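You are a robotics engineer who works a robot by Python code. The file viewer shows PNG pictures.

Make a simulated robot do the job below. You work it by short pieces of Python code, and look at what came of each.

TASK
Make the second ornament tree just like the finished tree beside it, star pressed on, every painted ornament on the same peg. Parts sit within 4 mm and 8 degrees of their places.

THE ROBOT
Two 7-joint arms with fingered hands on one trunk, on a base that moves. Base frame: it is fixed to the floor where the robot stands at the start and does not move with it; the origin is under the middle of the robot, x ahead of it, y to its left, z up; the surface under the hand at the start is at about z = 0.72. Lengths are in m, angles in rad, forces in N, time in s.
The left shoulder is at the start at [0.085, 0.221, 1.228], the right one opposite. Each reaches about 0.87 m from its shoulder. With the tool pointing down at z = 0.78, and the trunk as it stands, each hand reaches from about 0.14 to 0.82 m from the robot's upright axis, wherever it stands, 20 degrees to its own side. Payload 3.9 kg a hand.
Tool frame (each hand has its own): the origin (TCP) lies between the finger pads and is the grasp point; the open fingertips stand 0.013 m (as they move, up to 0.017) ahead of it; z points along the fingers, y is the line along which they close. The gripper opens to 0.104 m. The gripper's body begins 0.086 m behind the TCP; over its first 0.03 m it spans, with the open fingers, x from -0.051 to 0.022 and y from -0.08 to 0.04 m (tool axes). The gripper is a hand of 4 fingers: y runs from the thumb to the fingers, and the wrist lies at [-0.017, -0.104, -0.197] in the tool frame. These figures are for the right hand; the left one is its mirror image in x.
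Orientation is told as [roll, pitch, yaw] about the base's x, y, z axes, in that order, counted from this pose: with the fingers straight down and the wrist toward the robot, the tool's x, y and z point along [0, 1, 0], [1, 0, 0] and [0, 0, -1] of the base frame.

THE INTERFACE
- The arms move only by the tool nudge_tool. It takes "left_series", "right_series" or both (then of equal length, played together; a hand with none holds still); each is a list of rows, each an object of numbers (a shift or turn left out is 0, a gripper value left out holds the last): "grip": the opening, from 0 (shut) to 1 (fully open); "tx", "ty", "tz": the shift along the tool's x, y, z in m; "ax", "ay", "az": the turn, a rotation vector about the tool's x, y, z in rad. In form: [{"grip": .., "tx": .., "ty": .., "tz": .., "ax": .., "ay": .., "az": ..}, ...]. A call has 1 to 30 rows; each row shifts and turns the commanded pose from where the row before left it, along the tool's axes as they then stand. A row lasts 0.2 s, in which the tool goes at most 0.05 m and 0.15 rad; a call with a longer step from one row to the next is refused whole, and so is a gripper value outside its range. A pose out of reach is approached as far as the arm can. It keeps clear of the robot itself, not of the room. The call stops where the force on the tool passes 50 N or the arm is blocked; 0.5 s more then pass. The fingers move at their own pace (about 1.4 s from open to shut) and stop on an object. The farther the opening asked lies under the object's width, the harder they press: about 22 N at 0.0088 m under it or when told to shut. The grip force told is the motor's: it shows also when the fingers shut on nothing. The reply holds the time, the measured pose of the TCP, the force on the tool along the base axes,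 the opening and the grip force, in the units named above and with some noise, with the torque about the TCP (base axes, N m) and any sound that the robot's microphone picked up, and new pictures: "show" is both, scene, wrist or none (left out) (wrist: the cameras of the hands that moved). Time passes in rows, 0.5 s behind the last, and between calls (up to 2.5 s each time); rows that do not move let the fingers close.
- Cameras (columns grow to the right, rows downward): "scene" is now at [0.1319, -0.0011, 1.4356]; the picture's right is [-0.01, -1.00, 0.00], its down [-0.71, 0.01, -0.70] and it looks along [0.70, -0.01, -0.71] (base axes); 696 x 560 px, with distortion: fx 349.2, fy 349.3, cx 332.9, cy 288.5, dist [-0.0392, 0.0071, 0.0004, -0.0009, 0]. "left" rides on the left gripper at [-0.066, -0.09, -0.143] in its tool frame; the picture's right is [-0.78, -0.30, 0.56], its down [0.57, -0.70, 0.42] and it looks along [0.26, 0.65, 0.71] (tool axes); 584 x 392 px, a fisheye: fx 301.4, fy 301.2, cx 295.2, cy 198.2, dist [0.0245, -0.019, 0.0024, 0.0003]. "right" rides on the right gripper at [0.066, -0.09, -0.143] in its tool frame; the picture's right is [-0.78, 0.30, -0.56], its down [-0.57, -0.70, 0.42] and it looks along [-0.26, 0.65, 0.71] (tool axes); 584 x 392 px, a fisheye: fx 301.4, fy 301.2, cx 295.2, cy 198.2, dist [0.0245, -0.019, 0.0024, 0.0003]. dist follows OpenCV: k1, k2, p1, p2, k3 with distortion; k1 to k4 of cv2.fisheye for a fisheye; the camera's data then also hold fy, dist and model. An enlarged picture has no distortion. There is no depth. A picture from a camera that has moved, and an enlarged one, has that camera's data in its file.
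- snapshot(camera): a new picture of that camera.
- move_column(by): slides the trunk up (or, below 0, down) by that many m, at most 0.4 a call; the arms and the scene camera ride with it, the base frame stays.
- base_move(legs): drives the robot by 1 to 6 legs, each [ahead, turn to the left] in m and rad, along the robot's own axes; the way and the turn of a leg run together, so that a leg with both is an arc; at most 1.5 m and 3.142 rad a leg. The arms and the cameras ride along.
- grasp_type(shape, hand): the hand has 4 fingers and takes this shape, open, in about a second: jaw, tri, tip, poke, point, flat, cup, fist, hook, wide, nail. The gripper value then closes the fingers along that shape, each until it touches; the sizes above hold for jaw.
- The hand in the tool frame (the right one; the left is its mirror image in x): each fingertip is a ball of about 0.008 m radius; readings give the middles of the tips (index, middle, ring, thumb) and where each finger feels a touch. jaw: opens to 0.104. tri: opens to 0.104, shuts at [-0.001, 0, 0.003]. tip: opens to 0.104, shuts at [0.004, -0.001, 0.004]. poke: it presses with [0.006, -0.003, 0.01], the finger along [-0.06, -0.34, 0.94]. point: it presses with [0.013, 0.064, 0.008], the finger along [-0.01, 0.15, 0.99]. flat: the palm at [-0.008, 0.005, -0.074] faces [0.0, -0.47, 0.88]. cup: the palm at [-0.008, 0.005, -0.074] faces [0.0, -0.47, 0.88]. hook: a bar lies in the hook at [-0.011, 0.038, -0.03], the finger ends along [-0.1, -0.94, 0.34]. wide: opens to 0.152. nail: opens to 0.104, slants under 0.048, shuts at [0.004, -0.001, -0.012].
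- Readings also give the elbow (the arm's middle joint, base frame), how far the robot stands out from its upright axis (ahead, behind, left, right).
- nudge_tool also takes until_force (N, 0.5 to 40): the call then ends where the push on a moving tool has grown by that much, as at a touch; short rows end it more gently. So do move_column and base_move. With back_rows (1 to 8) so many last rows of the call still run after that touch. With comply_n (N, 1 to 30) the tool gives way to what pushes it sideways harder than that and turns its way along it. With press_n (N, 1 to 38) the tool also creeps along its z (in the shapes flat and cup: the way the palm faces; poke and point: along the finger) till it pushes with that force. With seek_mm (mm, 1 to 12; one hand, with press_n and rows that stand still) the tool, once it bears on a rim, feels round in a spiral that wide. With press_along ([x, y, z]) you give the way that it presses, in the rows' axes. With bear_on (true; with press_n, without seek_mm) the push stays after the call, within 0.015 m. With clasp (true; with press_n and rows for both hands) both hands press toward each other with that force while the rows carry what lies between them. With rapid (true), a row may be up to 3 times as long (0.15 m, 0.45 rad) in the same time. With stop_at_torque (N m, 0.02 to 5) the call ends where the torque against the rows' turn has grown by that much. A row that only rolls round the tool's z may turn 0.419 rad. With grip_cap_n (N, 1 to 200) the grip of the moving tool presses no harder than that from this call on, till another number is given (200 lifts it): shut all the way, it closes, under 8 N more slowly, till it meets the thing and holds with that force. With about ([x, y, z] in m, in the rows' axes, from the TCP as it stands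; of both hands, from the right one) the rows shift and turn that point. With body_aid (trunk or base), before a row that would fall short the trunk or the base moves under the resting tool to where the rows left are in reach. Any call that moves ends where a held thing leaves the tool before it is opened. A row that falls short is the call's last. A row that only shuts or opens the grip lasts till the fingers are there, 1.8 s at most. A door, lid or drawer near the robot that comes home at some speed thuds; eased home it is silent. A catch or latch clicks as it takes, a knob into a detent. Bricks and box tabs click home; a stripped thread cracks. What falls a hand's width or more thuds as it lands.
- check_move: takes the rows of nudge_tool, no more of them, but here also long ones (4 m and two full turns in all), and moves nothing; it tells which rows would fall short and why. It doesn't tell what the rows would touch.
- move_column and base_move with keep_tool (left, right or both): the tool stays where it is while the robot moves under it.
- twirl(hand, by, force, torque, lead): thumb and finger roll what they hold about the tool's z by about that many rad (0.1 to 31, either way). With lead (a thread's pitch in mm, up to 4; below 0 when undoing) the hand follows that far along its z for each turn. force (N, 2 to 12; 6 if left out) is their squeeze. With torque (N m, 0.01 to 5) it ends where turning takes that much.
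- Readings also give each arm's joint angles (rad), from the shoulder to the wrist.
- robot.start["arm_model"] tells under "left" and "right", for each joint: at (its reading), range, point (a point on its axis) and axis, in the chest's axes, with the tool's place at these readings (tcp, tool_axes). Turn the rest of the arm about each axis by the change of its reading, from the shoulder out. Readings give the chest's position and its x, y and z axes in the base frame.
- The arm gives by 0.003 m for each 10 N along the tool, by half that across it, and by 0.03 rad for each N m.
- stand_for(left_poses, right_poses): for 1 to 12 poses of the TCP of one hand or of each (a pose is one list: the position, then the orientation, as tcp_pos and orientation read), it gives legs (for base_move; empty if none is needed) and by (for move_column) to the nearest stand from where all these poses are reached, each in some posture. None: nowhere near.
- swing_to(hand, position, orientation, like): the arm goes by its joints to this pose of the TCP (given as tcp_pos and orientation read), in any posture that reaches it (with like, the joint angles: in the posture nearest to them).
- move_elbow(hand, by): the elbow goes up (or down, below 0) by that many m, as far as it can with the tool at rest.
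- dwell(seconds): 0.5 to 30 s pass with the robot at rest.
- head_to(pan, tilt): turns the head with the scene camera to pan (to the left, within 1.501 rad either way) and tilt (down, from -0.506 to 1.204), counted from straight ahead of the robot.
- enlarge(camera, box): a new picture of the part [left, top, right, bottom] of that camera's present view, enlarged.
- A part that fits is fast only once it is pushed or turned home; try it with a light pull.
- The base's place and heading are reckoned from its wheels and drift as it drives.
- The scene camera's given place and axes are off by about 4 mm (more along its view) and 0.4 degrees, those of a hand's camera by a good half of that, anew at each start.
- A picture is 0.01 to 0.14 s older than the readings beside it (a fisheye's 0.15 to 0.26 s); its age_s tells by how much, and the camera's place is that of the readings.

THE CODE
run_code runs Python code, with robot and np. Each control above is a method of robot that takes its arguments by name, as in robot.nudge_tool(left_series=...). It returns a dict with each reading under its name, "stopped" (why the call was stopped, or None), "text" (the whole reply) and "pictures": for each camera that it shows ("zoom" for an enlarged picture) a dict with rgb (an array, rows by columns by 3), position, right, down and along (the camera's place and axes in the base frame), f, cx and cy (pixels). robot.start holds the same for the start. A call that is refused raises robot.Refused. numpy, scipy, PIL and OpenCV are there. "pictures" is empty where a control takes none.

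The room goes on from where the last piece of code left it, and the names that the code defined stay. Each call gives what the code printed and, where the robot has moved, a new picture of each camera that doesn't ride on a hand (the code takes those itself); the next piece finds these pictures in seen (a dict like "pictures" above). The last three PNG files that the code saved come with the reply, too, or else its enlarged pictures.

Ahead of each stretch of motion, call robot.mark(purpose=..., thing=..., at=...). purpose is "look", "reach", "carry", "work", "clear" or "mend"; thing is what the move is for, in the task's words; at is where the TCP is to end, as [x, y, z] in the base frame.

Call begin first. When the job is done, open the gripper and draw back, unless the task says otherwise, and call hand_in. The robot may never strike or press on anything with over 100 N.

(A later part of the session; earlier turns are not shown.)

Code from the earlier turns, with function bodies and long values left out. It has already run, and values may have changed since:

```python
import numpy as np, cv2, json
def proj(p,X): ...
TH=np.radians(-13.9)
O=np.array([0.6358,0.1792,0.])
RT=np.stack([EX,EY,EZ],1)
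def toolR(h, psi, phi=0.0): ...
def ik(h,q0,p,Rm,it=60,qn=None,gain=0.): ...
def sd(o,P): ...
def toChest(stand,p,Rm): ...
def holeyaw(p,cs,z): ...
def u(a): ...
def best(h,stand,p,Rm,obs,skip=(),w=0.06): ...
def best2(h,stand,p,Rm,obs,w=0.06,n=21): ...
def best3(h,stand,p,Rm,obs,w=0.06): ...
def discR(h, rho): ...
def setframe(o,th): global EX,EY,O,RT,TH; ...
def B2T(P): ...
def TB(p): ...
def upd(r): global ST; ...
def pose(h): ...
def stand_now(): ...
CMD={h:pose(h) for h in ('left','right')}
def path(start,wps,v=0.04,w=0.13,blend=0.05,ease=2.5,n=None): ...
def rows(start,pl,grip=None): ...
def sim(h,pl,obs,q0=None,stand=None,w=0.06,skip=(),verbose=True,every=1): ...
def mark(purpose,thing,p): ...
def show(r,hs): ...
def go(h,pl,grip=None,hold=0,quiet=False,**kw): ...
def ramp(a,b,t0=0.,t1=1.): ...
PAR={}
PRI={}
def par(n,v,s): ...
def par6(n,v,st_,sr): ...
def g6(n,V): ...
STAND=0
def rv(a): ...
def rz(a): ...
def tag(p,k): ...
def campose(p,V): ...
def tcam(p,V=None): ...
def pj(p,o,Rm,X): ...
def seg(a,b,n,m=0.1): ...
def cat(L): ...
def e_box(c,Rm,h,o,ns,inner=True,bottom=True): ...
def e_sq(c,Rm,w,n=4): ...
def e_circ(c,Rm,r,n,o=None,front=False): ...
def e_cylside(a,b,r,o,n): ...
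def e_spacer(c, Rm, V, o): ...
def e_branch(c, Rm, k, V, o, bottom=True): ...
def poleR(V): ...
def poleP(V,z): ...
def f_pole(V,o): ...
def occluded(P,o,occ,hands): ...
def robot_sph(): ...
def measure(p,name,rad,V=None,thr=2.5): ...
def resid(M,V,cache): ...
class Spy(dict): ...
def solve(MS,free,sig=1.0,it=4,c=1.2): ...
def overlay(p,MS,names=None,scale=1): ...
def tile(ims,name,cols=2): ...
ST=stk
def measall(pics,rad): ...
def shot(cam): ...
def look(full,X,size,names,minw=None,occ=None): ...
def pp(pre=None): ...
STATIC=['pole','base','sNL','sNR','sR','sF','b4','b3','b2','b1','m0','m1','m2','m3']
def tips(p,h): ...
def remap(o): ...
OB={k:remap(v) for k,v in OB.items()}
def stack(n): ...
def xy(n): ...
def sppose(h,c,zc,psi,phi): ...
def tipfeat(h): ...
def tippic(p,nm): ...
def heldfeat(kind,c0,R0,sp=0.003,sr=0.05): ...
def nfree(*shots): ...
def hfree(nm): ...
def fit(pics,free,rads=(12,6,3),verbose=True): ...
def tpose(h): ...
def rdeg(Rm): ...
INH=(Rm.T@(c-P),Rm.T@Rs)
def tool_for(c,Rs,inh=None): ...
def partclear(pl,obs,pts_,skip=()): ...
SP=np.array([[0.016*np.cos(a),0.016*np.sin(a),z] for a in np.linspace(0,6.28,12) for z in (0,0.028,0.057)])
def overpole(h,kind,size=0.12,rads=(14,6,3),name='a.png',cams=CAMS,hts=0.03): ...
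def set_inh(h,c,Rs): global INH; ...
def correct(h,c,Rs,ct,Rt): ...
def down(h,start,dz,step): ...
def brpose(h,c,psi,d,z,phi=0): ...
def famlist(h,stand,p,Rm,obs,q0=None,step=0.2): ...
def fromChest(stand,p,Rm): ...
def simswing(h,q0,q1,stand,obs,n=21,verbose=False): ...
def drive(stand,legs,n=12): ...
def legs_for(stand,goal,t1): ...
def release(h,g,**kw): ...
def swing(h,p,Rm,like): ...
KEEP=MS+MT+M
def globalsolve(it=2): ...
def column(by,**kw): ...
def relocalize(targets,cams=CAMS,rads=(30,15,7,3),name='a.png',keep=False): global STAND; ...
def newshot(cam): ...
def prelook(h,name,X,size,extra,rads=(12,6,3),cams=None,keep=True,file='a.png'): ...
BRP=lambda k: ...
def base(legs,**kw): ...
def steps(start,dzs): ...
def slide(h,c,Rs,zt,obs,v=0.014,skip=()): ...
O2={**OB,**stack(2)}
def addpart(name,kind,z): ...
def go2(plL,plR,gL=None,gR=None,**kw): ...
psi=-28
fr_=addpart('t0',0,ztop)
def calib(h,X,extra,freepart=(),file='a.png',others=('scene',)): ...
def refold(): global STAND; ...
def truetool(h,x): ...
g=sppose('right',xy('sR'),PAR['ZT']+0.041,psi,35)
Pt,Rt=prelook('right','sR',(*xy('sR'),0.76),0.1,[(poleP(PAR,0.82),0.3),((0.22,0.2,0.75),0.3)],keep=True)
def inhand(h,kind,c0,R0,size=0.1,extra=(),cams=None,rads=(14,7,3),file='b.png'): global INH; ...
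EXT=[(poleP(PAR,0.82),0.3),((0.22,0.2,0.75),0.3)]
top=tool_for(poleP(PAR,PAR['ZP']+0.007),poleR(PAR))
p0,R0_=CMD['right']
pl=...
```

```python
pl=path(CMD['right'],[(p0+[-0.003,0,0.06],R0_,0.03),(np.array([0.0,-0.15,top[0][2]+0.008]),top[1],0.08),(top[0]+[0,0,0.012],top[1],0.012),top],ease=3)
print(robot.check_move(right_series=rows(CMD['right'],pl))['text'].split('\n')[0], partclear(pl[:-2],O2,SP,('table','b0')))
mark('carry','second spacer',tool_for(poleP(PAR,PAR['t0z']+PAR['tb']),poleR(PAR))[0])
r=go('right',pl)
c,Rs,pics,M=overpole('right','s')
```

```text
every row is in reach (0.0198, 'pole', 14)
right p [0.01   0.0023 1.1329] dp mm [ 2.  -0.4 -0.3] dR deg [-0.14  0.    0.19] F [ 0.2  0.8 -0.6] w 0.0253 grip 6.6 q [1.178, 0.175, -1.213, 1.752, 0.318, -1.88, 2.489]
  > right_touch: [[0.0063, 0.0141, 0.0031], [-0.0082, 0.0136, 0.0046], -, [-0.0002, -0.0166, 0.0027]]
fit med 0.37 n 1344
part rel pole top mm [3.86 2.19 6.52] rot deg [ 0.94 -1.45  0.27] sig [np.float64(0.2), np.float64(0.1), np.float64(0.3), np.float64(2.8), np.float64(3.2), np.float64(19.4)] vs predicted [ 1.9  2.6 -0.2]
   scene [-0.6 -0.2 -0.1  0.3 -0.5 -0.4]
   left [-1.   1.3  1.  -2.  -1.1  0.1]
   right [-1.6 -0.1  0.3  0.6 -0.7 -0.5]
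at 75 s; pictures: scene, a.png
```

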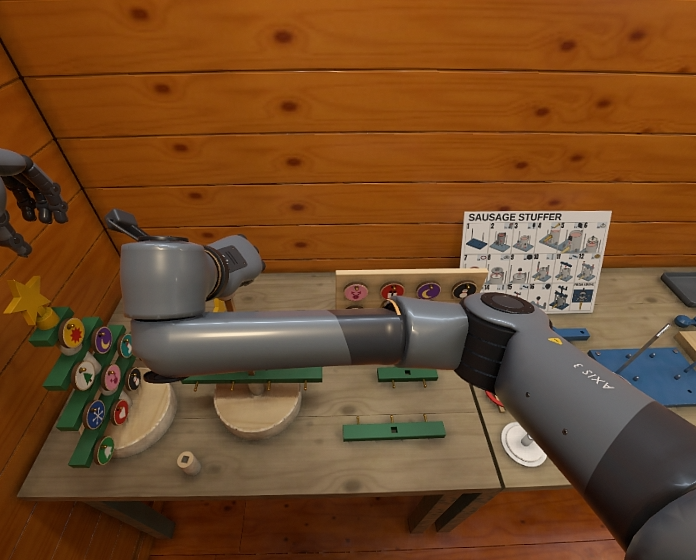

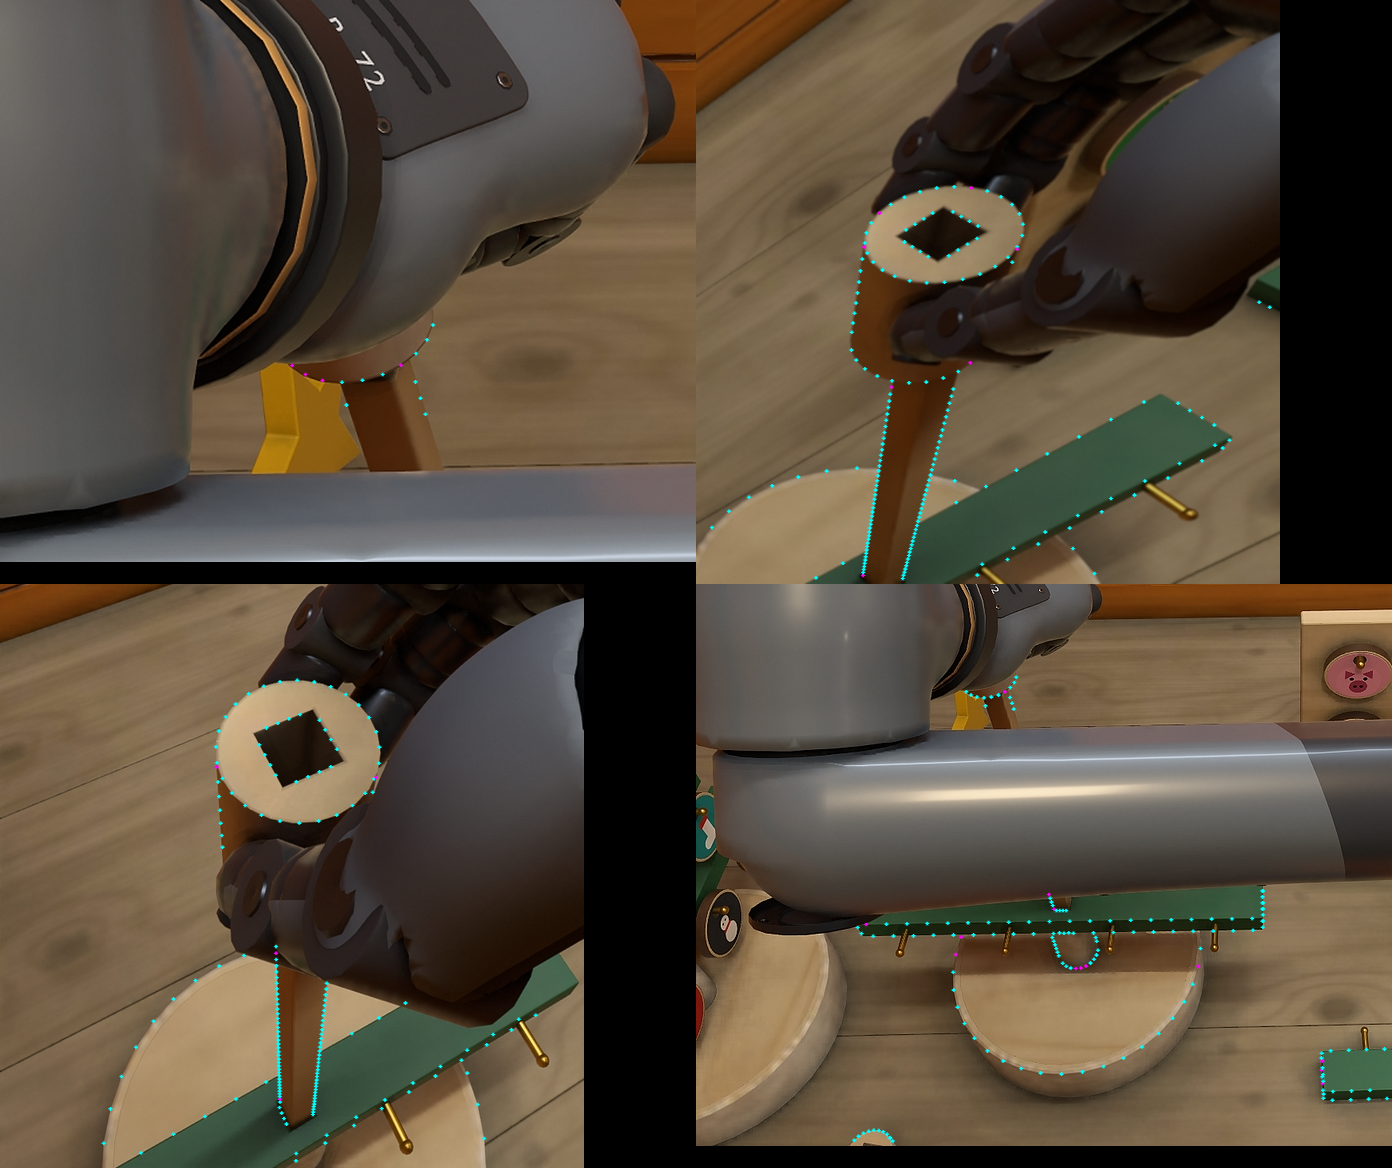

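```python
def align(h,c,Rs,z,n=3):
    set_inh(h,c,Rs); tg=correct(h,c,Rs,poleP(PAR,z),poleR(PAR)); return go(h,path(CMD[h],[tg],n=n))
r=align('right',c,Rs,PAR['ZP']+0.0025)
c,Rs,pics,M=overpole('right','s',rads=(10,5,3))
```

```text
right p [0.0076 0.0008 1.1291] dp mm [ 2.4 -0.5 -0.2] dR deg [-0.    0.1   0.18] F [-0.1 -0.8 -0.7] w 0.0253 grip 6.7 q [1.175, 0.166, -1.206, 1.747, 0.333, -1.899, 2.48]
  > right_touch: [[0.0071, 0.0139, 0.0024], [-0.0082, 0.0145, 0.005], -, [-0.0002, -0.0171, 0.0029]]
fit med 0.33 n 1344
part rel pole top mm [0.04 0.4  2.64] rot deg [ 0.36 -0.15  0.04] sig [np.float64(0.2), np.float64(0.1), np.float64(0.3), np.float64(2.7), np.float64(3.1), np.float64(19.1)] vs predicted [-0.3  0.4 -0. ]
   scene [-0.2 -0.2  0.1  0.1 -0.4  0.2]
   left [-0.4  0.6  0.8 -0.5 -0.9  1. ]
   right [-0.7  0.6  0.7  0.7 -0.5 -0. ]
at 76 s; pictures: scene, a.png
```

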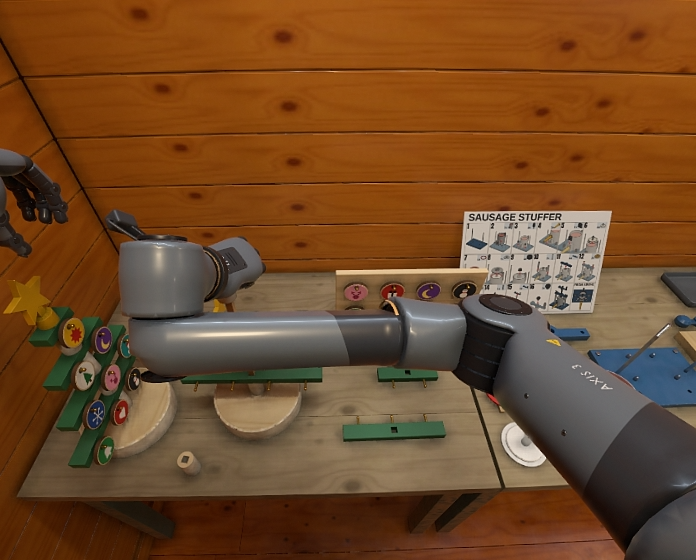

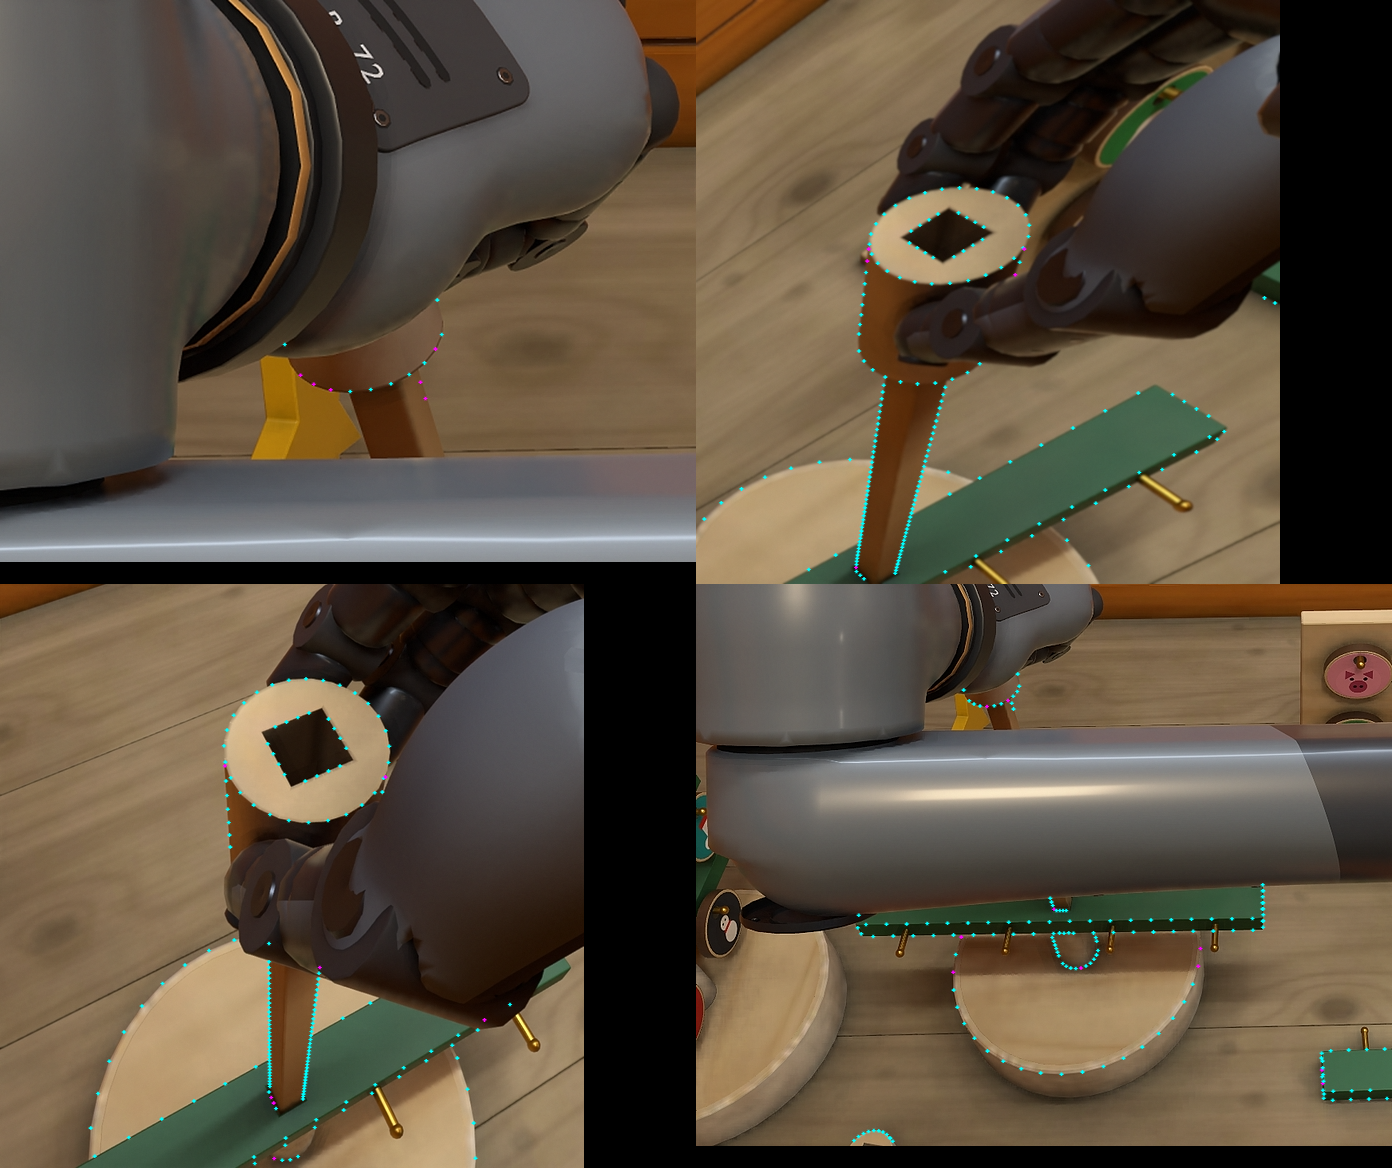

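```python
def thread(h,c,Rs,dzs,force=2.5):
    set_inh(h,c,Rs); tg=correct(h,c,Rs,poleP(PAR,c[2]),Rs); return go(h,steps(tg,dzs),until_force=force)
r=thread('right',c,Rs,[0.0015]*4+[0.002,0.003,0.004,0.004])
c,Rs,pics,M=overpole('right','s',rads=(10,5,3),name='b.png')
if not r['stopped'] and c[2]<PAR['ZP']-0.012:
    ztop=PAR['t0z']+PAR['tb']
    r=slide('right',c,Rs,ztop+0.004,O2,skip=('b0',))
    c,Rs,pics,M=overpole('right','s',rads=(10,5,3)); print('gap',c[2]-ztop)
```

```text
right p [ 0.0057 -0.      1.1096] dp mm [ 0.5 -0.9 -0.7] dR deg [-0.    0.1   0.18] F [ 1.   0.7 -0.1] w 0.0253 grip 6.5 q [1.145, 0.169, -1.236, 1.737, 0.307, -1.871, 2.494]
  > right_touch: [[0.0089, 0.0143, 0.0033], [-0.0084, 0.0146, 0.0061], -, [-0.0003, -0.0168, 0.0032]]
fit med 0.33 n 1281
part rel pole top mm [  0.41  -0.58 -17.3 ] rot deg [ 0.51 -0.24  0.14] sig [np.float64(0.2), np.float64(0.2), np.float64(0.3), np.float64(2.7), np.float64(3.3), np.float64(19.6)] vs predicted [ 2.3 -0.2 -0.4]
   scene [-0.5 -0.1 -0.   0.4 -0.4 -0.1]
   left [-0.6  0.8  1.  -0.3 -0.7  0.5]
   right [ 0.7 -0.7 -0.9  0.4 -0.7 -0.2]
rows 21 worst (0.012, 'pole', 30, 18) limit margin 0.14 err 0.0000 self 0.111 q [ 0.94  0.07 -1.58  1.33  0.13 -1.48  2.73]
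right p [0.0053 0.0015 0.8916] dp mm [ 0.4 -0.3  0.2] dR deg [-0.13  0.03  0.38] F [2.2 0.  0.5] w 0.0239 grip 6.9 q [0.944, 0.077, -1.585, 1.342, 0.134, -1.484, 2.726]
  > right_touch: [[0.0084, 0.0148, 0.0038], [-0.008, 0.0138, 0.0054], -, [0.0011, -0.0161, 0.0037]]
fit med 0.31 n 1353
part rel pole top mm [  -0.17    0.18 -236.85] rot deg [-0.06 -0.51  0.48] sig [np.float64(0.3), np.float64(0.2), np.float64(0.5), np.float64(4.1), np.float64(5.9), np.float64(25.8)] vs predicted [ 2.2 -0.5 -2. ]
   scene [-0.7 -0.1  0.1  0.3 -0.  -0.4]
   left [-0.5  0.5  1.  -0.9 -0.5  0.7]
   right [-0.4  1.2  0.5 -1.3 -0.3 -1.6]
gap 0.003385668513827045
at 82 s; pictures: scene, b.png, a.png
```

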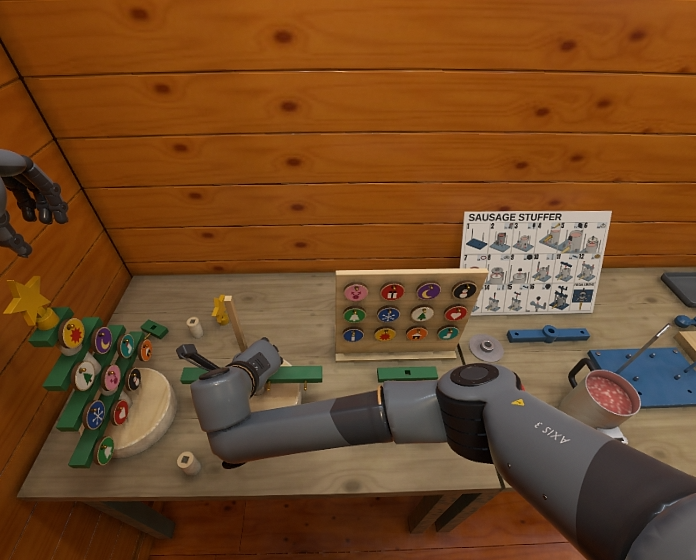

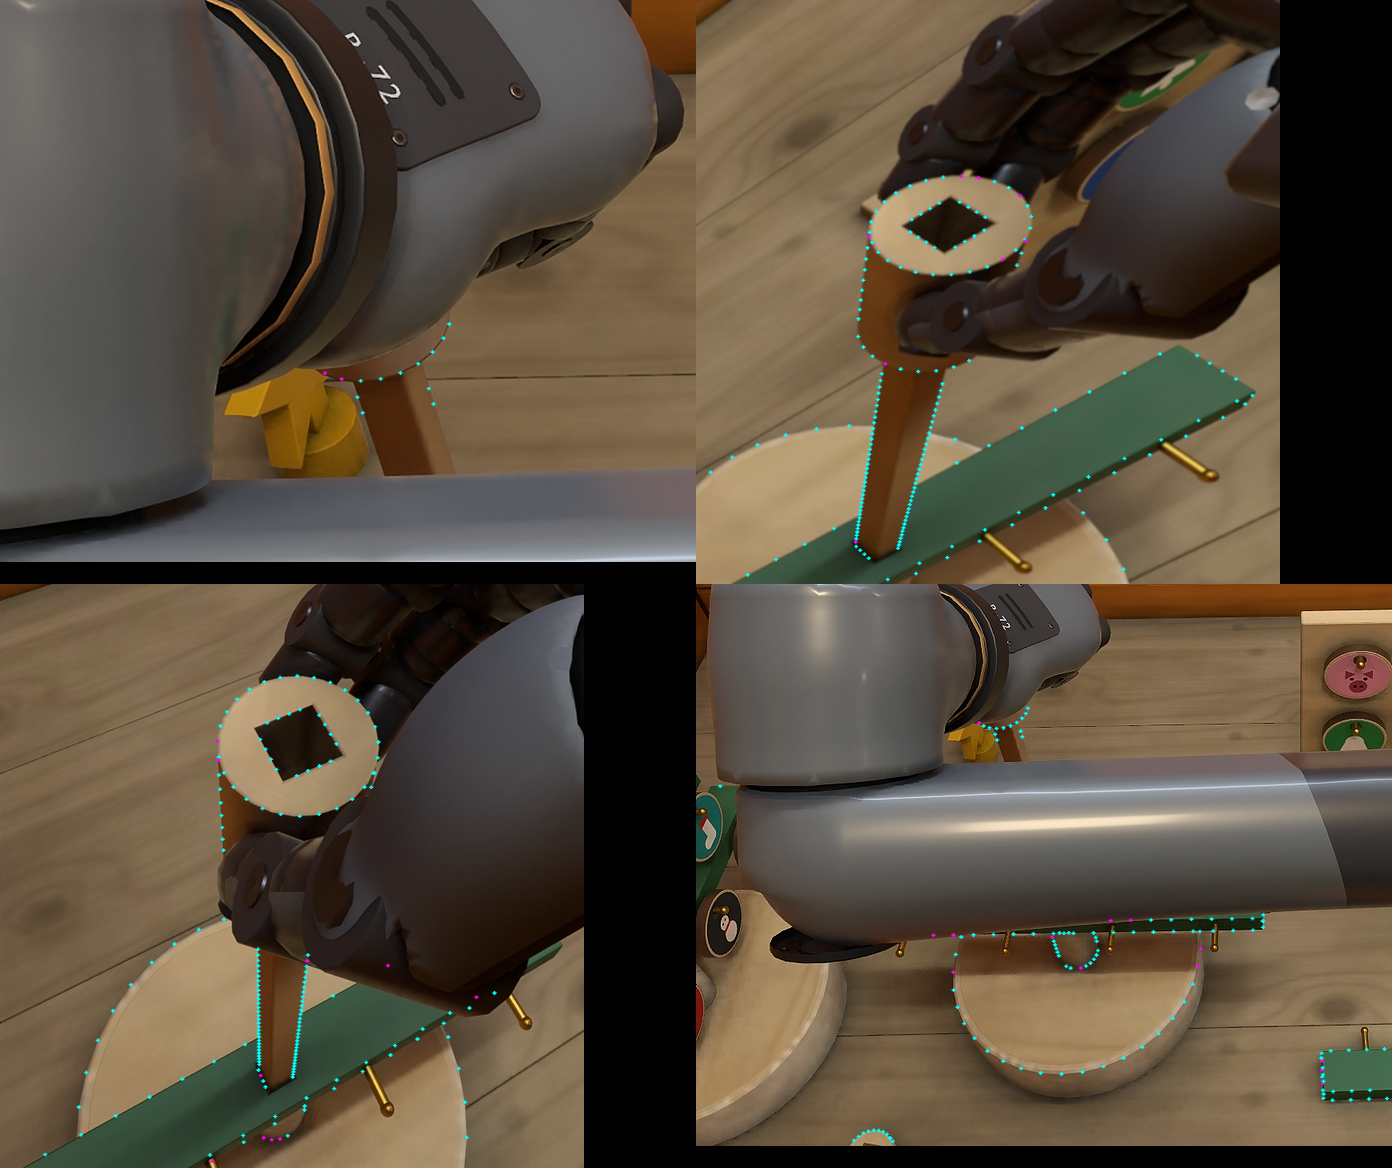

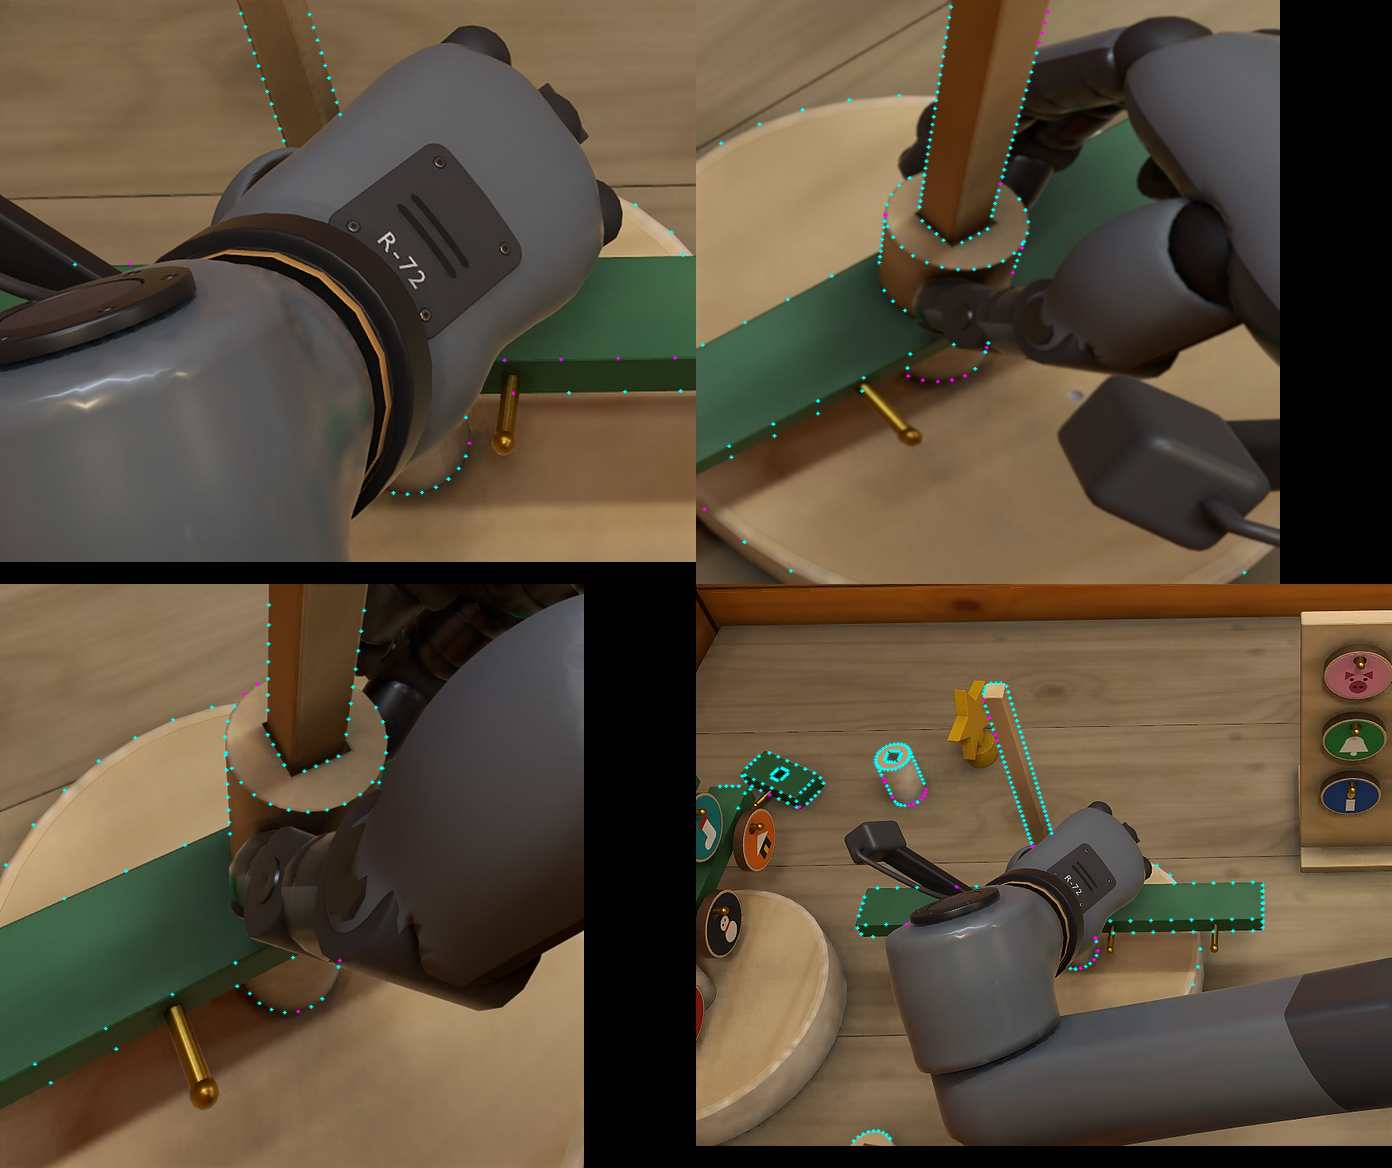

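```python
r=go('right',steps(CMD['right'],[0.0015,0.001,0.001,0.001]),until_force=1.5)
O3={**OB,**stack(3)}
p0,R0_=CMD['right']; zh=R0_[:,2]*[1,1,0]; zh/=np.linalg.norm(zh)
g3=brpose('right',xy('b3'),np.degrees(PAR['b3a']),0.047,PAR['ZT']+0.0165,4); pre3=(g3[0]+[0,0,0.035],g3[1])
mid=(np.array([-0.10,-0.2,0.92]),toolR('right',15,10))
plr=path(CMD['right'],[(p0-0.055*zh+[0,0,0.025],R0_,0.03),mid]); qm=sim('right',plr,O3,skip=('table','s1'),w=0.055)
pl2=path(mid,[(np.array([-0.12,-0.26,0.9]),toolR('right',100,4),0.05),(g3[0]+[0,0,0.09],g3[1],0.03),pre3],w=0.145); q=sim('right',pl2,O3,qm,skip=('table',),verbose=2,every=3)
q=sim('right',path(pre3,[g3]),O3,q,skip=('table',))
tp3=brpose('right',xy('p'),-0.8,0.047,PAR['ZP']+0.025,4)
pl3=path(g3,[(g3[0]+[0,0,0.08],g3[1],0.04),(np.array([-0.11,-0.24,0.98]),toolR('right',100,4),0.08),(np.array([-0.06,-0.15,1.14]),toolR('right',20,4),0.06),tp3],w=0.145); q=sim('right',pl3,O3,q,skip=('table',),verbose=2,every=3)
q=sim('right',path(tp3,[(tp3[0]-[0,0,0.19],tp3[1])]),O3,q,skip=('table',))
```

```text
STOPPED: stopped in row 4 (right hand): the force on the tool changed by as much as was asked; the commanded pose now lies on the row's line, as far along as the tool got
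right p [0.0057 0.0004 0.8896] dp mm [0. 0. 0.] dR deg [0. 0. 0.] F [-0.6 -0.9 -0.1] w 0.0228 grip 4.3 q [0.942, 0.072, -1.588, 1.33, 0.133, -1.477, 2.728]
  > right_touch: [[0.0081, 0.0141, 0.0041], [-0.008, 0.0128, 0.0048], -, [0.0013, -0.0169, 0.004]]
rows 13 worst (0.025, 'pole', 39, 0) limit margin 0.27 err 0.0000 self 0.114 q [ 1.14  1.06 -1.9   2.24  0.09 -0.88  1.91]
0 [-0.1004 -0.2011  0.9196] [ 1.15  1.07 -1.9   2.24  0.09 -0.85  1.89] (0.093, 'b0', 30) 0.0
3 [-0.1052 -0.2157  0.9148] [ 1.23  1.15 -1.99  2.18  0.06 -0.49  1.63] (0.094, 'b0', 33) 0.0
6 [-0.1108 -0.2325  0.9091] [ 1.4   1.14 -2.17  2.08  0.08 -0.1   1.35] (0.093, 'b0', 36) 0.0
9 [-0.1135 -0.2464  0.9006] [ 1.55  1.03 -2.33  1.91  0.01  0.26  1.18] (0.09, 'b0', 36) 0.0
12 [-0.1114 -0.2556  0.8874] [ 1.59  0.88 -2.38  1.7  -0.09  0.57  1.02] (0.089, 'b0', 36) 0.0
15 [-0.1044 -0.2599  0.8694] [ 1.57  0.7  -2.4   1.47 -0.2   0.84  0.83] (0.085, 'rack', 21) 0.0
18 [-0.0934 -0.2602  0.8473] [ 1.54  0.5  -2.42  1.23 -0.31  1.07  0.62] (0.046, 'rack', 20) 0.0
21 [-0.0825 -0.2603  0.8017] [ 1.44  0.28 -2.47  0.93 -0.42  1.23  0.36] (0.027, 'rack', 20) 0.0
rows 24 worst (0.027, 'rack', 20, 21) limit margin 0.07 err 0.0000 self 0.153 q [ 1.34  0.22 -2.5   0.78 -0.4   1.25  0.32]
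rows 2 worst (0.03, 'rack', 20, 0) limit margin 0.03 err 0.0000 self 0.139 q [ 1.2   0.13 -2.54  0.54 -0.38  1.31  0.27]
0 [-0.0824 -0.2603  0.7437] [ 1.23  0.15 -2.53  0.61 -0.39  1.29  0.29] (0.031, 'rack', 20) 0.0
3 [-0.086  -0.2576  0.8347] [ 1.51  0.39 -2.43  1.09 -0.37  1.17  0.49] (0.032, 'rack', 20) 0.0
6 [-0.0943 -0.2516  0.8864] [ 1.62  0.62 -2.39  1.38 -0.26  0.99  0.76] (0.063, 'rack', 20) 0.0
9 [-0.1009 -0.2441  0.9352] [ 1.72  0.83 -2.38  1.66 -0.17  0.76  1.02] (0.117, 'rack', 20) 0.0
12 [-0.101  -0.2307  0.9838] [ 1.84  1.   -2.41  1.91 -0.09  0.49  1.28] (0.153, 'b0', 36) 0.0
15 [-0.0932 -0.2103  1.0321] [ 2.02  1.08 -2.47  2.12  0.02  0.19  1.58] (0.144, 'rack', 36) 0.0
18 [-0.0787 -0.1837  1.0801] [ 2.26  1.02 -2.54  2.27  0.21 -0.1   1.9 ] (0.139, 'rack', 36) 0.0
21 [-0.0589 -0.1492  1.1215] [ 2.51  0.8  -2.53  2.32  0.6  -0.31  2.2 ] (0.122, 'pole', 30) 0.0
24 [-0.0091 -0.0689  1.1162] [ 2.63  0.28 -2.42  2.04  1.28 -0.34  2.31] (0.067, 'pole', 30) 0.0
rows 27 worst (0.028, 'rack', 20, 2) limit margin 0.02 err 0.0009 self 0.025 q [ 2.61  0.16 -2.38  1.91  1.55 -0.39  2.2 ]
rows 8 worst (0.025, 'pole', 28, 3) limit margin 0.05 err 0.0000 self 0.025 q [ 2.13 -0.06 -2.52  1.66  0.92 -0.49  2.75]
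at 84 s; pictures: scene
```

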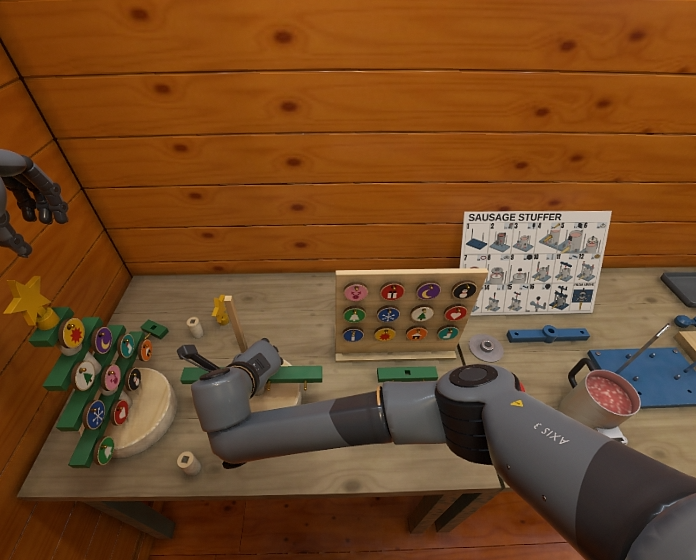

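```python
WS=stand_now()
for q0 in (np.array([1.0,0.3,-1.6,0.9,1.75,-1.45,-2.35]),np.array([1.0,0.3,-1.6,0.9,-1.39,1.45,0.8])):
    print('family'); famlist('right',WS,*g3,O3,q0,step=0.45)
hi3=(g3[0]+[-0.02,0,0.10],g3[1])
for q0 in ([1.05,0.3,-1.7,0.9,1.85,-1.4,-2.35],[1.2,0.25,-2.05,0.9,2.2,-1.3,-2.4],[1.1,0.4,-1.8,0.8,-1.1,1.45,0.5]):
    qg,e=ik('right',q0,*toChest(WS,*g3)); print('--',np.round(qg,2))
    qh=sim('right',path(g3,[hi3]),O3,qg,skip=('table',)); simswing('right',qm,qh,WS,O3)
    q=sim('right',pl3,O3,qg,skip=('table',)); q=sim('right',path(tp3,[(tp3[0]-[0,0,0.19],tp3[1])]),O3,q,skip=('table',))
```

```text
family
[ 1.33 -0.03 -2.53  0.7   2.84 -1.23 -2.67] (0.045, 'rack', 22) self 0.132 elb [-0.19 -0.3   1.2 ] m 0.02
[ 1.31  0.03 -2.38  0.75  2.67 -1.23 -2.61] (0.045, 'rack', 22) self 0.136 elb [-0.18 -0.31  1.2 ] m 0.18
[ 1.24  0.14 -2.13  0.82  2.36 -1.26 -2.5 ] (0.045, 'rack', 22) self 0.143 elb [-0.18 -0.34  1.2 ] m 0.44
[ 1.14  0.23 -1.87  0.88  2.05 -1.35 -2.41] (0.045, 'rack', 22) self 0.145 elb [-0.19 -0.37  1.18] m 0.59
[ 1.    0.27 -1.59  0.91  1.76 -1.46 -2.36] (0.045, 'rack', 22) self 0.139 elb [-0.2  -0.39  1.15] m 0.55
[ 0.86  0.25 -1.32  0.91  1.47 -1.59 -2.35] (0.045, 'rack', 22) self 0.125 elb [-0.22 -0.4   1.12] m 0.41
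[ 0.73  0.18 -1.05  0.88  1.18 -1.72 -2.39] (0.045, 'rack', 22) self 0.103 elb [-0.25 -0.39  1.1 ] m 0.29
[ 0.64  0.08 -0.78  0.83  0.88 -1.81 -2.47] (0.045, 'rack', 22) self 0.076 elb [-0.27 -0.36  1.08] m 0.20
[ 0.59 -0.05 -0.52  0.77  0.57 -1.86 -2.57] (0.045, 'rack', 22) self 0.051 elb [-0.28 -0.34  1.07] m 0.15
[ 0.58 -0.17 -0.25  0.69  0.26 -1.87 -2.68] (0.045, 'rack', 22) self 0.034 elb [-0.28 -0.31  1.08] m 0.14
[ 0.62 -0.27  0.03  0.61 -0.04 -1.84 -2.77] (0.045, 'rack', 22) self 0.029 elb [-0.28 -0.29  1.09] m 0.13
[ 0.68 -0.35  0.34  0.55 -0.34 -1.8  -2.84] (0.045, 'rack', 22) self 0.033 elb [-0.28 -0.27  1.1 ] m 0.05
family
[ 1.19  0.13 -2.5   0.54 -0.42  1.32  0.28] (0.031, 'rack', 20) self 0.139 elb [-0.19 -0.36  1.17] m 0.06
[ 1.11  0.17 -2.21  0.48 -0.73  1.38  0.33] (0.028, 'rack', 20) self 0.137 elb [-0.2  -0.36  1.16] m 0.36
[ 1.03  0.19 -1.91  0.44 -1.05  1.44  0.36] (0.027, 'rack', 20) self 0.133 elb [-0.2  -0.37  1.15] m 0.41
[ 0.96  0.19 -1.61  0.42 -1.36  1.51  0.38] (0.026, 'rack', 20) self 0.127 elb [-0.21 -0.37  1.14] m 0.39
[ 0.89  0.18 -1.3   0.42 -1.68  1.57  0.38] (0.026, 'rack', 20) self 0.119 elb [-0.22 -0.37  1.13] m 0.38
[ 0.82  0.16 -0.99  0.43 -1.99  1.63  0.37] (0.027, 'rack', 20) self 0.109 elb [-0.23 -0.37  1.12] m 0.37
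[ 0.76  0.12 -0.69  0.46 -2.31  1.7   0.34] (0.028, 'rack', 20) self 0.097 elb [-0.24 -0.37  1.11] m 0.31
[ 0.69  0.06 -0.4   0.51 -2.63  1.76  0.3 ] (0.03, 'rack', 20) self 0.081 elb [-0.25 -0.37  1.1 ] m 0.24
[ 0.65  0.01 -0.21  0.55 -2.84  1.8   0.26] (0.032, 'rack', 20) self 0.068 elb [-0.26 -0.36  1.09] m 0.02
-- [ 1.05  0.26 -1.69  0.9   1.86 -1.42 -2.37]
rows 6 worst (0.046, 'rack', 22, 0) limit margin 0.58 err 0.0000 self 0.146 q [ 1.21  0.58 -1.67  1.46  1.92 -1.42 -2.12]
swing worst (0.06, 'b0', 30, np.float64(0.15)) self 0.153
rows 27 worst (0.045, 'rack', 22, 0) limit margin 0.10 err 0.0000 self 0.146 q [ 1.69  0.57 -1.59  1.9   0.99 -1.3   1.87]
rows 8 worst (0.025, 'pole', 28, 3) limit margin 0.61 err 0.0000 self 0.166 q [ 1.43  0.36 -1.85  1.64  0.64 -1.11  2.05]
-- [ 1.19  0.19 -2.    0.85  2.2  -1.3  -2.45]
rows 6 worst (0.046, 'rack', 22, 0) limit margin 0.54 err 0.0000 self 0.148 q [ 1.48  0.46 -2.02  1.42  2.28 -1.21 -2.26]
swing worst (0.053, 'b0', 30, np.float64(0.15)) self 0.153
rows 27 worst (0.045, 'rack', 22, 0) limit margin 0.02 err 0.0035 self -0.079 q [ 2.89 -0.24 -2.48  1.76  2.84 -0.17  1.3 ]
rows 8 worst (-0.004, 'pole', 37, 7) limit margin 0.02 err 0.1503 self -0.070 q [ 2.59 -0.38 -2.55  1.56  2.84  0.07  1.5 ]
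-- [ 1.02  0.19 -1.85  0.44 -1.11  1.46  0.37]
rows 6 worst (0.027, 'rack', 20, 0) limit margin 0.46 err 0.0000 self 0.137 q [ 1.2   0.54 -1.8   1.08 -1.13  1.44  0.65]
swing worst (0.035, 'rack', 20, np.float64(1.0)) self 0.153
rows 27 worst (0.0, 'pole', 30, 26) limit margin 0.02 err 0.0831 self -0.081 q [ 2.93 -0.25 -2.55  1.91  1.31  0.16  2.78]
rows 8 worst (-0.003, 'pole', 30, 0) limit margin 0.02 err 0.0754 self -0.074 q [ 2.16 -0.1  -2.55  1.65  0.91 -0.45  2.8 ]
at 84 s; pictures: none, as the robot has not moved
```

```python
qg,e=ik('right',[0.9,0.26,-1.4,0.91,1.55,-1.55,-2.35],*toChest(WS,*g3))
hi3=(g3[0]+[-0.01,0,0.08],g3[1]); qh=sim('right',path(g3,[hi3]),O3,qg,skip=('table',))
q=sim('right',pl3,O3,qg,skip=('table',),verbose=2,every=4)
mid=(np.array([-0.11,-0.16,0.93]),toolR('right',-15,20))
mark('clear','second spacer',mid[0])
release('right',0.52)
p0,R0_=CMD['right']
plr=path(CMD['right'],[(p0-0.055*zh+[0,0,0.025],R0_,0.03),mid]); qm=sim('right',plr,O3,skip=('table','s1'),w=0.055)
simswing('right',qm,qh,WS,O3,11,True)
r=go('right',plr)
```

```text
rows 5 worst (0.046, 'rack', 22, 0) limit margin 0.36 err 0.0000 self 0.134 q [ 0.93  0.51 -1.34  1.36  1.61 -1.65 -2.13]
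0 [-0.0824 -0.2603  0.7437] [ 0.9   0.29 -1.39  0.96  1.56 -1.56 -2.32] (0.045, 'rack', 22) 0.0
4 [-0.0888 -0.2556  0.8537] [ 0.91  0.62 -1.22  1.48  1.7  -1.59 -1.85] (0.052, 'rack', 22) 0.0
8 [-0.0993 -0.2472  0.919 ] [ 0.82  0.86 -1.06  1.81  1.78 -1.36 -1.31] (0.11, 'rack', 22) 0.0
12 [-0.101  -0.2307  0.9838] [ 0.77  1.06 -0.96  2.12  1.66 -1.07 -0.68] (0.153, 'b0', 36) 0.0
16 [-0.0887 -0.2017  1.0481] [ 0.79  1.13 -0.95  2.34  1.25 -0.96  0.17] (0.14, 'rack', 36) 0.0
20 [-0.0673 -0.1635  1.1101] [ 0.91  0.97 -0.97  2.39  0.86 -1.29  0.96] (0.129, 'pole', 30) 0.0
24 [-0.0091 -0.0689  1.1162] [ 1.17  0.51 -1.14  1.99  0.66 -1.63  1.5 ] (0.067, 'pole', 30) 0.0
rows 27 worst (0.045, 'rack', 22, 0) limit margin 0.12 err 0.0000 self 0.134 q [ 1.21  0.4  -1.17  1.85  0.64 -1.65  1.57]
right p [0.0058 0.0007 0.8893] dp mm [ 0.1  0.3 -0.3] dR deg [ 0.08  0.08 -0.  ] F [ 0.9  0.2 -0.8] w 0.0534 grip 0.0 q [0.942, 0.072, -1.588, 1.328, 0.133, -1.475, 2.728]
  > left_mean force: [0.1, -0.03, 0.13]
  > right_mean force: [0.04, -0.17, 0.16]
rows 9 worst (0.025, 'pole', 39, 0) limit margin 0.26 err 0.0000 self 0.107 q [ 0.94  0.85 -1.74  2.25  0.04 -1.34  2.35]
0.0 [-0.1101 -0.1602  0.93  ] (0.1, 'b0', 33)
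0.1 [-0.1    -0.1918  0.8971] (0.067, 'b0', 30)
0.2 [-0.0938 -0.2249  0.8744] (0.048, 'b0', 30)
0.3 [-0.0899 -0.2558  0.8609] (0.048, 'b0', 29)
0.4 [-0.0866 -0.2815  0.854 ] (0.059, 'b0', 29)
0.5 [-0.0829 -0.3003  0.8501] (0.076, 'b0', 32)
0.6 [-0.0792 -0.3111  0.8458] (0.073, 'b0', 34)
0.7 [-0.0766 -0.3131  0.839 ] (0.068, 'table', 36)
0.8 [-0.0773 -0.3055  0.8298] (0.071, 'table', 36)
0.9 [-0.0826 -0.2878  0.8207] (0.069, 'rack', 22)
1.0 [-0.0924 -0.2603  0.816 ] (0.055, 'rack', 22)
swing worst (0.048, 'b0', 29, np.float64(0.3)) self 0.107
right p [-0.1129 -0.1603  0.9292] dp mm [-2.9 -0.3 -0.8] dR deg [-0.    0.   -0.07] F [ 0.8 -0.1 -0.1] w 0.0538 grip 0.1 q [0.86, 0.843, -1.674, 2.246, 0.016, -1.365, 2.288]
at 87 s; pictures: scene
```

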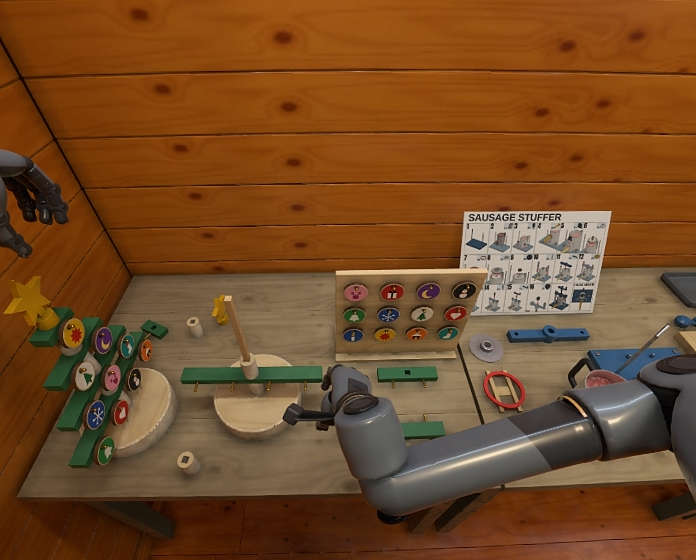

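```python
simswing('right',ST['right_joint angles'],qh,stand_now(),O3)
mark('reach','three-peg branch',g3[0])
r=swing('right',*hi3,qh)
r=upd(robot.grasp_type(shape='jaw',hand='right'))
pre3=(g3[0]+[0,0,0.032],g3[1])
pl=path(CMD['right'],[pre3],n=5); sim('right',pl,O3,skip=('table',))
r=go('right',pl,grip=ramp(1,0.5),grip_cap_n=200)
fr_=addpart('s1','s',PAR['t0z']+PAR['tb'])
EXT=[(poleP(PAR,0.86),0.35),((0.06,-0.36,0.73),0.2),((*xy('b3'),0.73),0.28)]
Pt,Rt=prelook('right','b3',(*xy('b3'),0.73),0.16,EXT)
```

```text
swing worst (0.045, 'b0', 30, np.float64(0.2)) self 0.103
right p [-0.0912 -0.2603  0.8147] dp mm [ 1.2 -0.  -1.3] dR deg [-0.12 -0.17 -0.17] F [ 0.6  0.1 -0.4] w 0.0538 grip 0.1 q [0.899, 0.497, -1.292, 1.361, 1.569, -1.674, -2.122]
rows 5 worst (0.045, 'rack', 22, 4) limit margin 0.33 err 0.0000 self 0.142 q [ 0.89  0.37 -1.33  1.11  1.53 -1.62 -2.25]
right p [-0.0812 -0.2591  0.7671] dp mm [ 1.2  1.2 -0.9] dR deg [-0.12 -0.06  0.17] F [-0.4 -0.2 -1.2] w 0.0551 grip 1.1 q [0.885, 0.36, -1.328, 1.101, 1.522, -1.623, -2.257]
fit med 0.29 n 689
   right [ 0.9  0.8  1.3 -0.3  1.  -0.5]
   scene [-0.4 -0.2  0.5  0.2 -0.4  0.1]
true tool - cmd mm [ 0.6  2.8 -1.7] [-0.06 -0.05  0.16]
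at 95 s; pictures: scene, a.png
```

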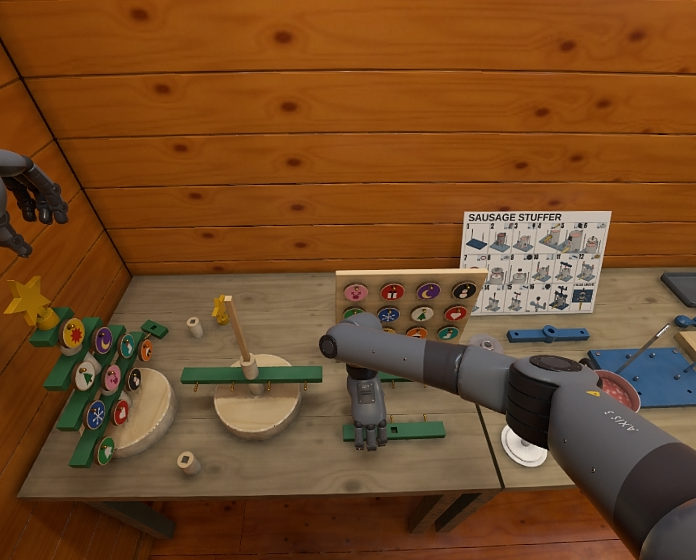

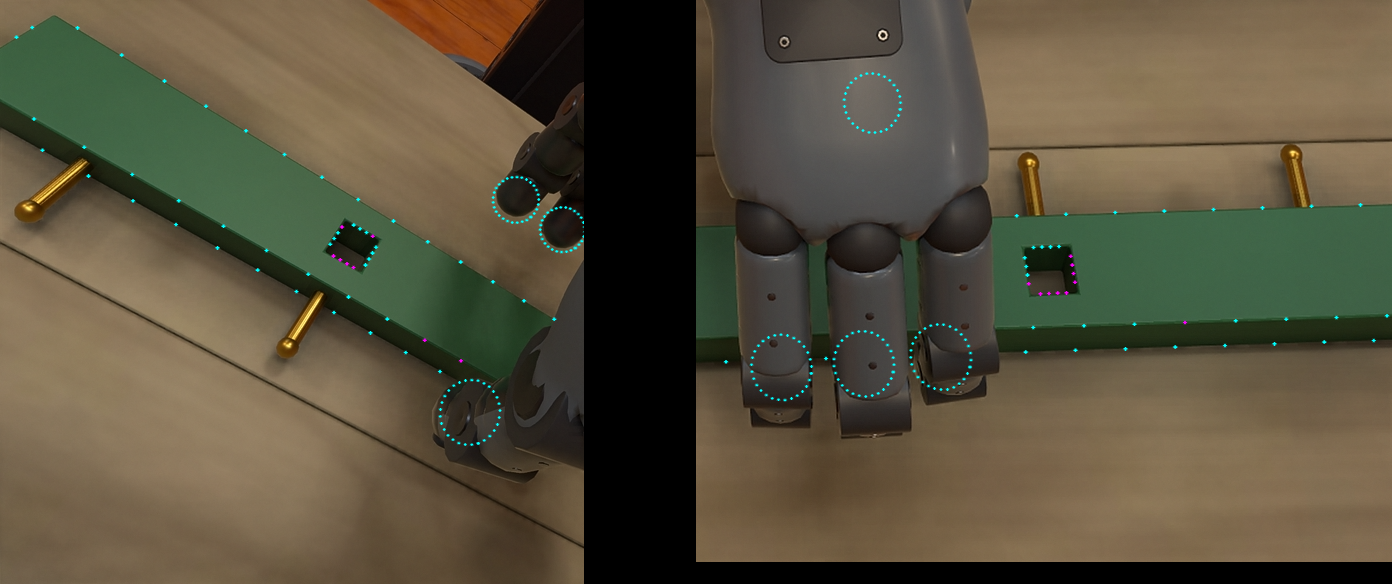

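```python
CMD['right']=(Pt,Rt)
g3=brpose('right',xy('b3'),np.degrees(PAR['b3a']),0.047,PAR['ZT']+0.016,4); g3=(g3[0]+0.001*g3[1][:,1],g3[1])
r=go('right',path(CMD['right'],[g3],n=7,ease=1.5),until_force=4)
if not r['stopped']:
    r=release('right',0.0); print(ST['right_fingertips'])
    STATIC.remove('b3')
    c,Rs=inhand('right',1,[*xy('b3'),PAR['ZT']+PAR['tb']/2],rz(PAR['b3a']),size=0.14,extra=EXT[:2])
    top=tool_for(poleP(PAR,PAR['ZP']+0.012+0.009),poleR(PAR))
    p0,R0_=CMD['right']
    pl=path(CMD['right'],[(p0+[0,0,0.08],R0_,0.04),(np.array([-0.10,-0.24,0.98]),toolR('right',100,4),0.08),(np.array([-0.05,-0.17,1.135]),toolR('right',15,4),0.05),(top[0]+[0,0,0.012],top[1],0.015),top],w=0.145,v=0.045,ease=2)
    q=sim('right',pl,O3,skip=('table',)); print(partclear(pl[3:-3],O3,BRP(1),('table',)),partclear(pl[3:],{'t':OB['table']},BRP(1)))
    print(robot.check_move(right_series=rows(CMD['right'],pl))['text'].split('\n')[0])
```

```text
right p [-0.0841 -0.263   0.7357] dp mm [-0.7 -2.7  0.2] dR deg [-0.07 -0.   -0.23] F [ 0.3 -0.8  0.2] w 0.0513 grip 0.0 q [0.864, 0.276, -1.346, 0.939, 1.499, -1.581, -2.334]
right p [-0.084  -0.2633  0.7357] dp mm [-0.6 -3.   0.2] dR deg [-0.07 -0.06 -0.34] F [0.  0.3 0. ] w 0.0257 grip 22.4 q [0.864, 0.276, -1.346, 0.939, 1.499, -1.581, -2.334]
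  > left_mean force: [-0.07, -0.04, -0.1]
  > right_mean force: [-0.09, -0.15, 0.08]
  > right_touch: [[0.0088, 0.0152, 0.0045], [-0.0106, 0.0145, 0.0029], [-0.031, 0.0144, -0.0003], [-0.0004, -0.0173, 0.0029]]
[[0.0086, 0.0197, 0.0044], [-0.0104, 0.0204, 0.0026], [-0.0313, 0.0192, -0.0002], [-0.0002, -0.0229, 0.0031]]
fit med 0.32 n 615
moved [-1.4 -0.4  0.7] [ 0.07 -0.67 -1.63]
INH [45.2 -1.5  9.5]
rows 27 worst (0.046, 'rack', 22, 2) limit margin 0.13 err 0.0000 self 0.134 q [ 1.16  0.36 -1.11  1.83  0.57 -1.67  1.5 ]
(0.0395, 'pole', 20) (0.108, 't', 0)
every row is in reach
at 98 s; pictures: scene, b.png
```

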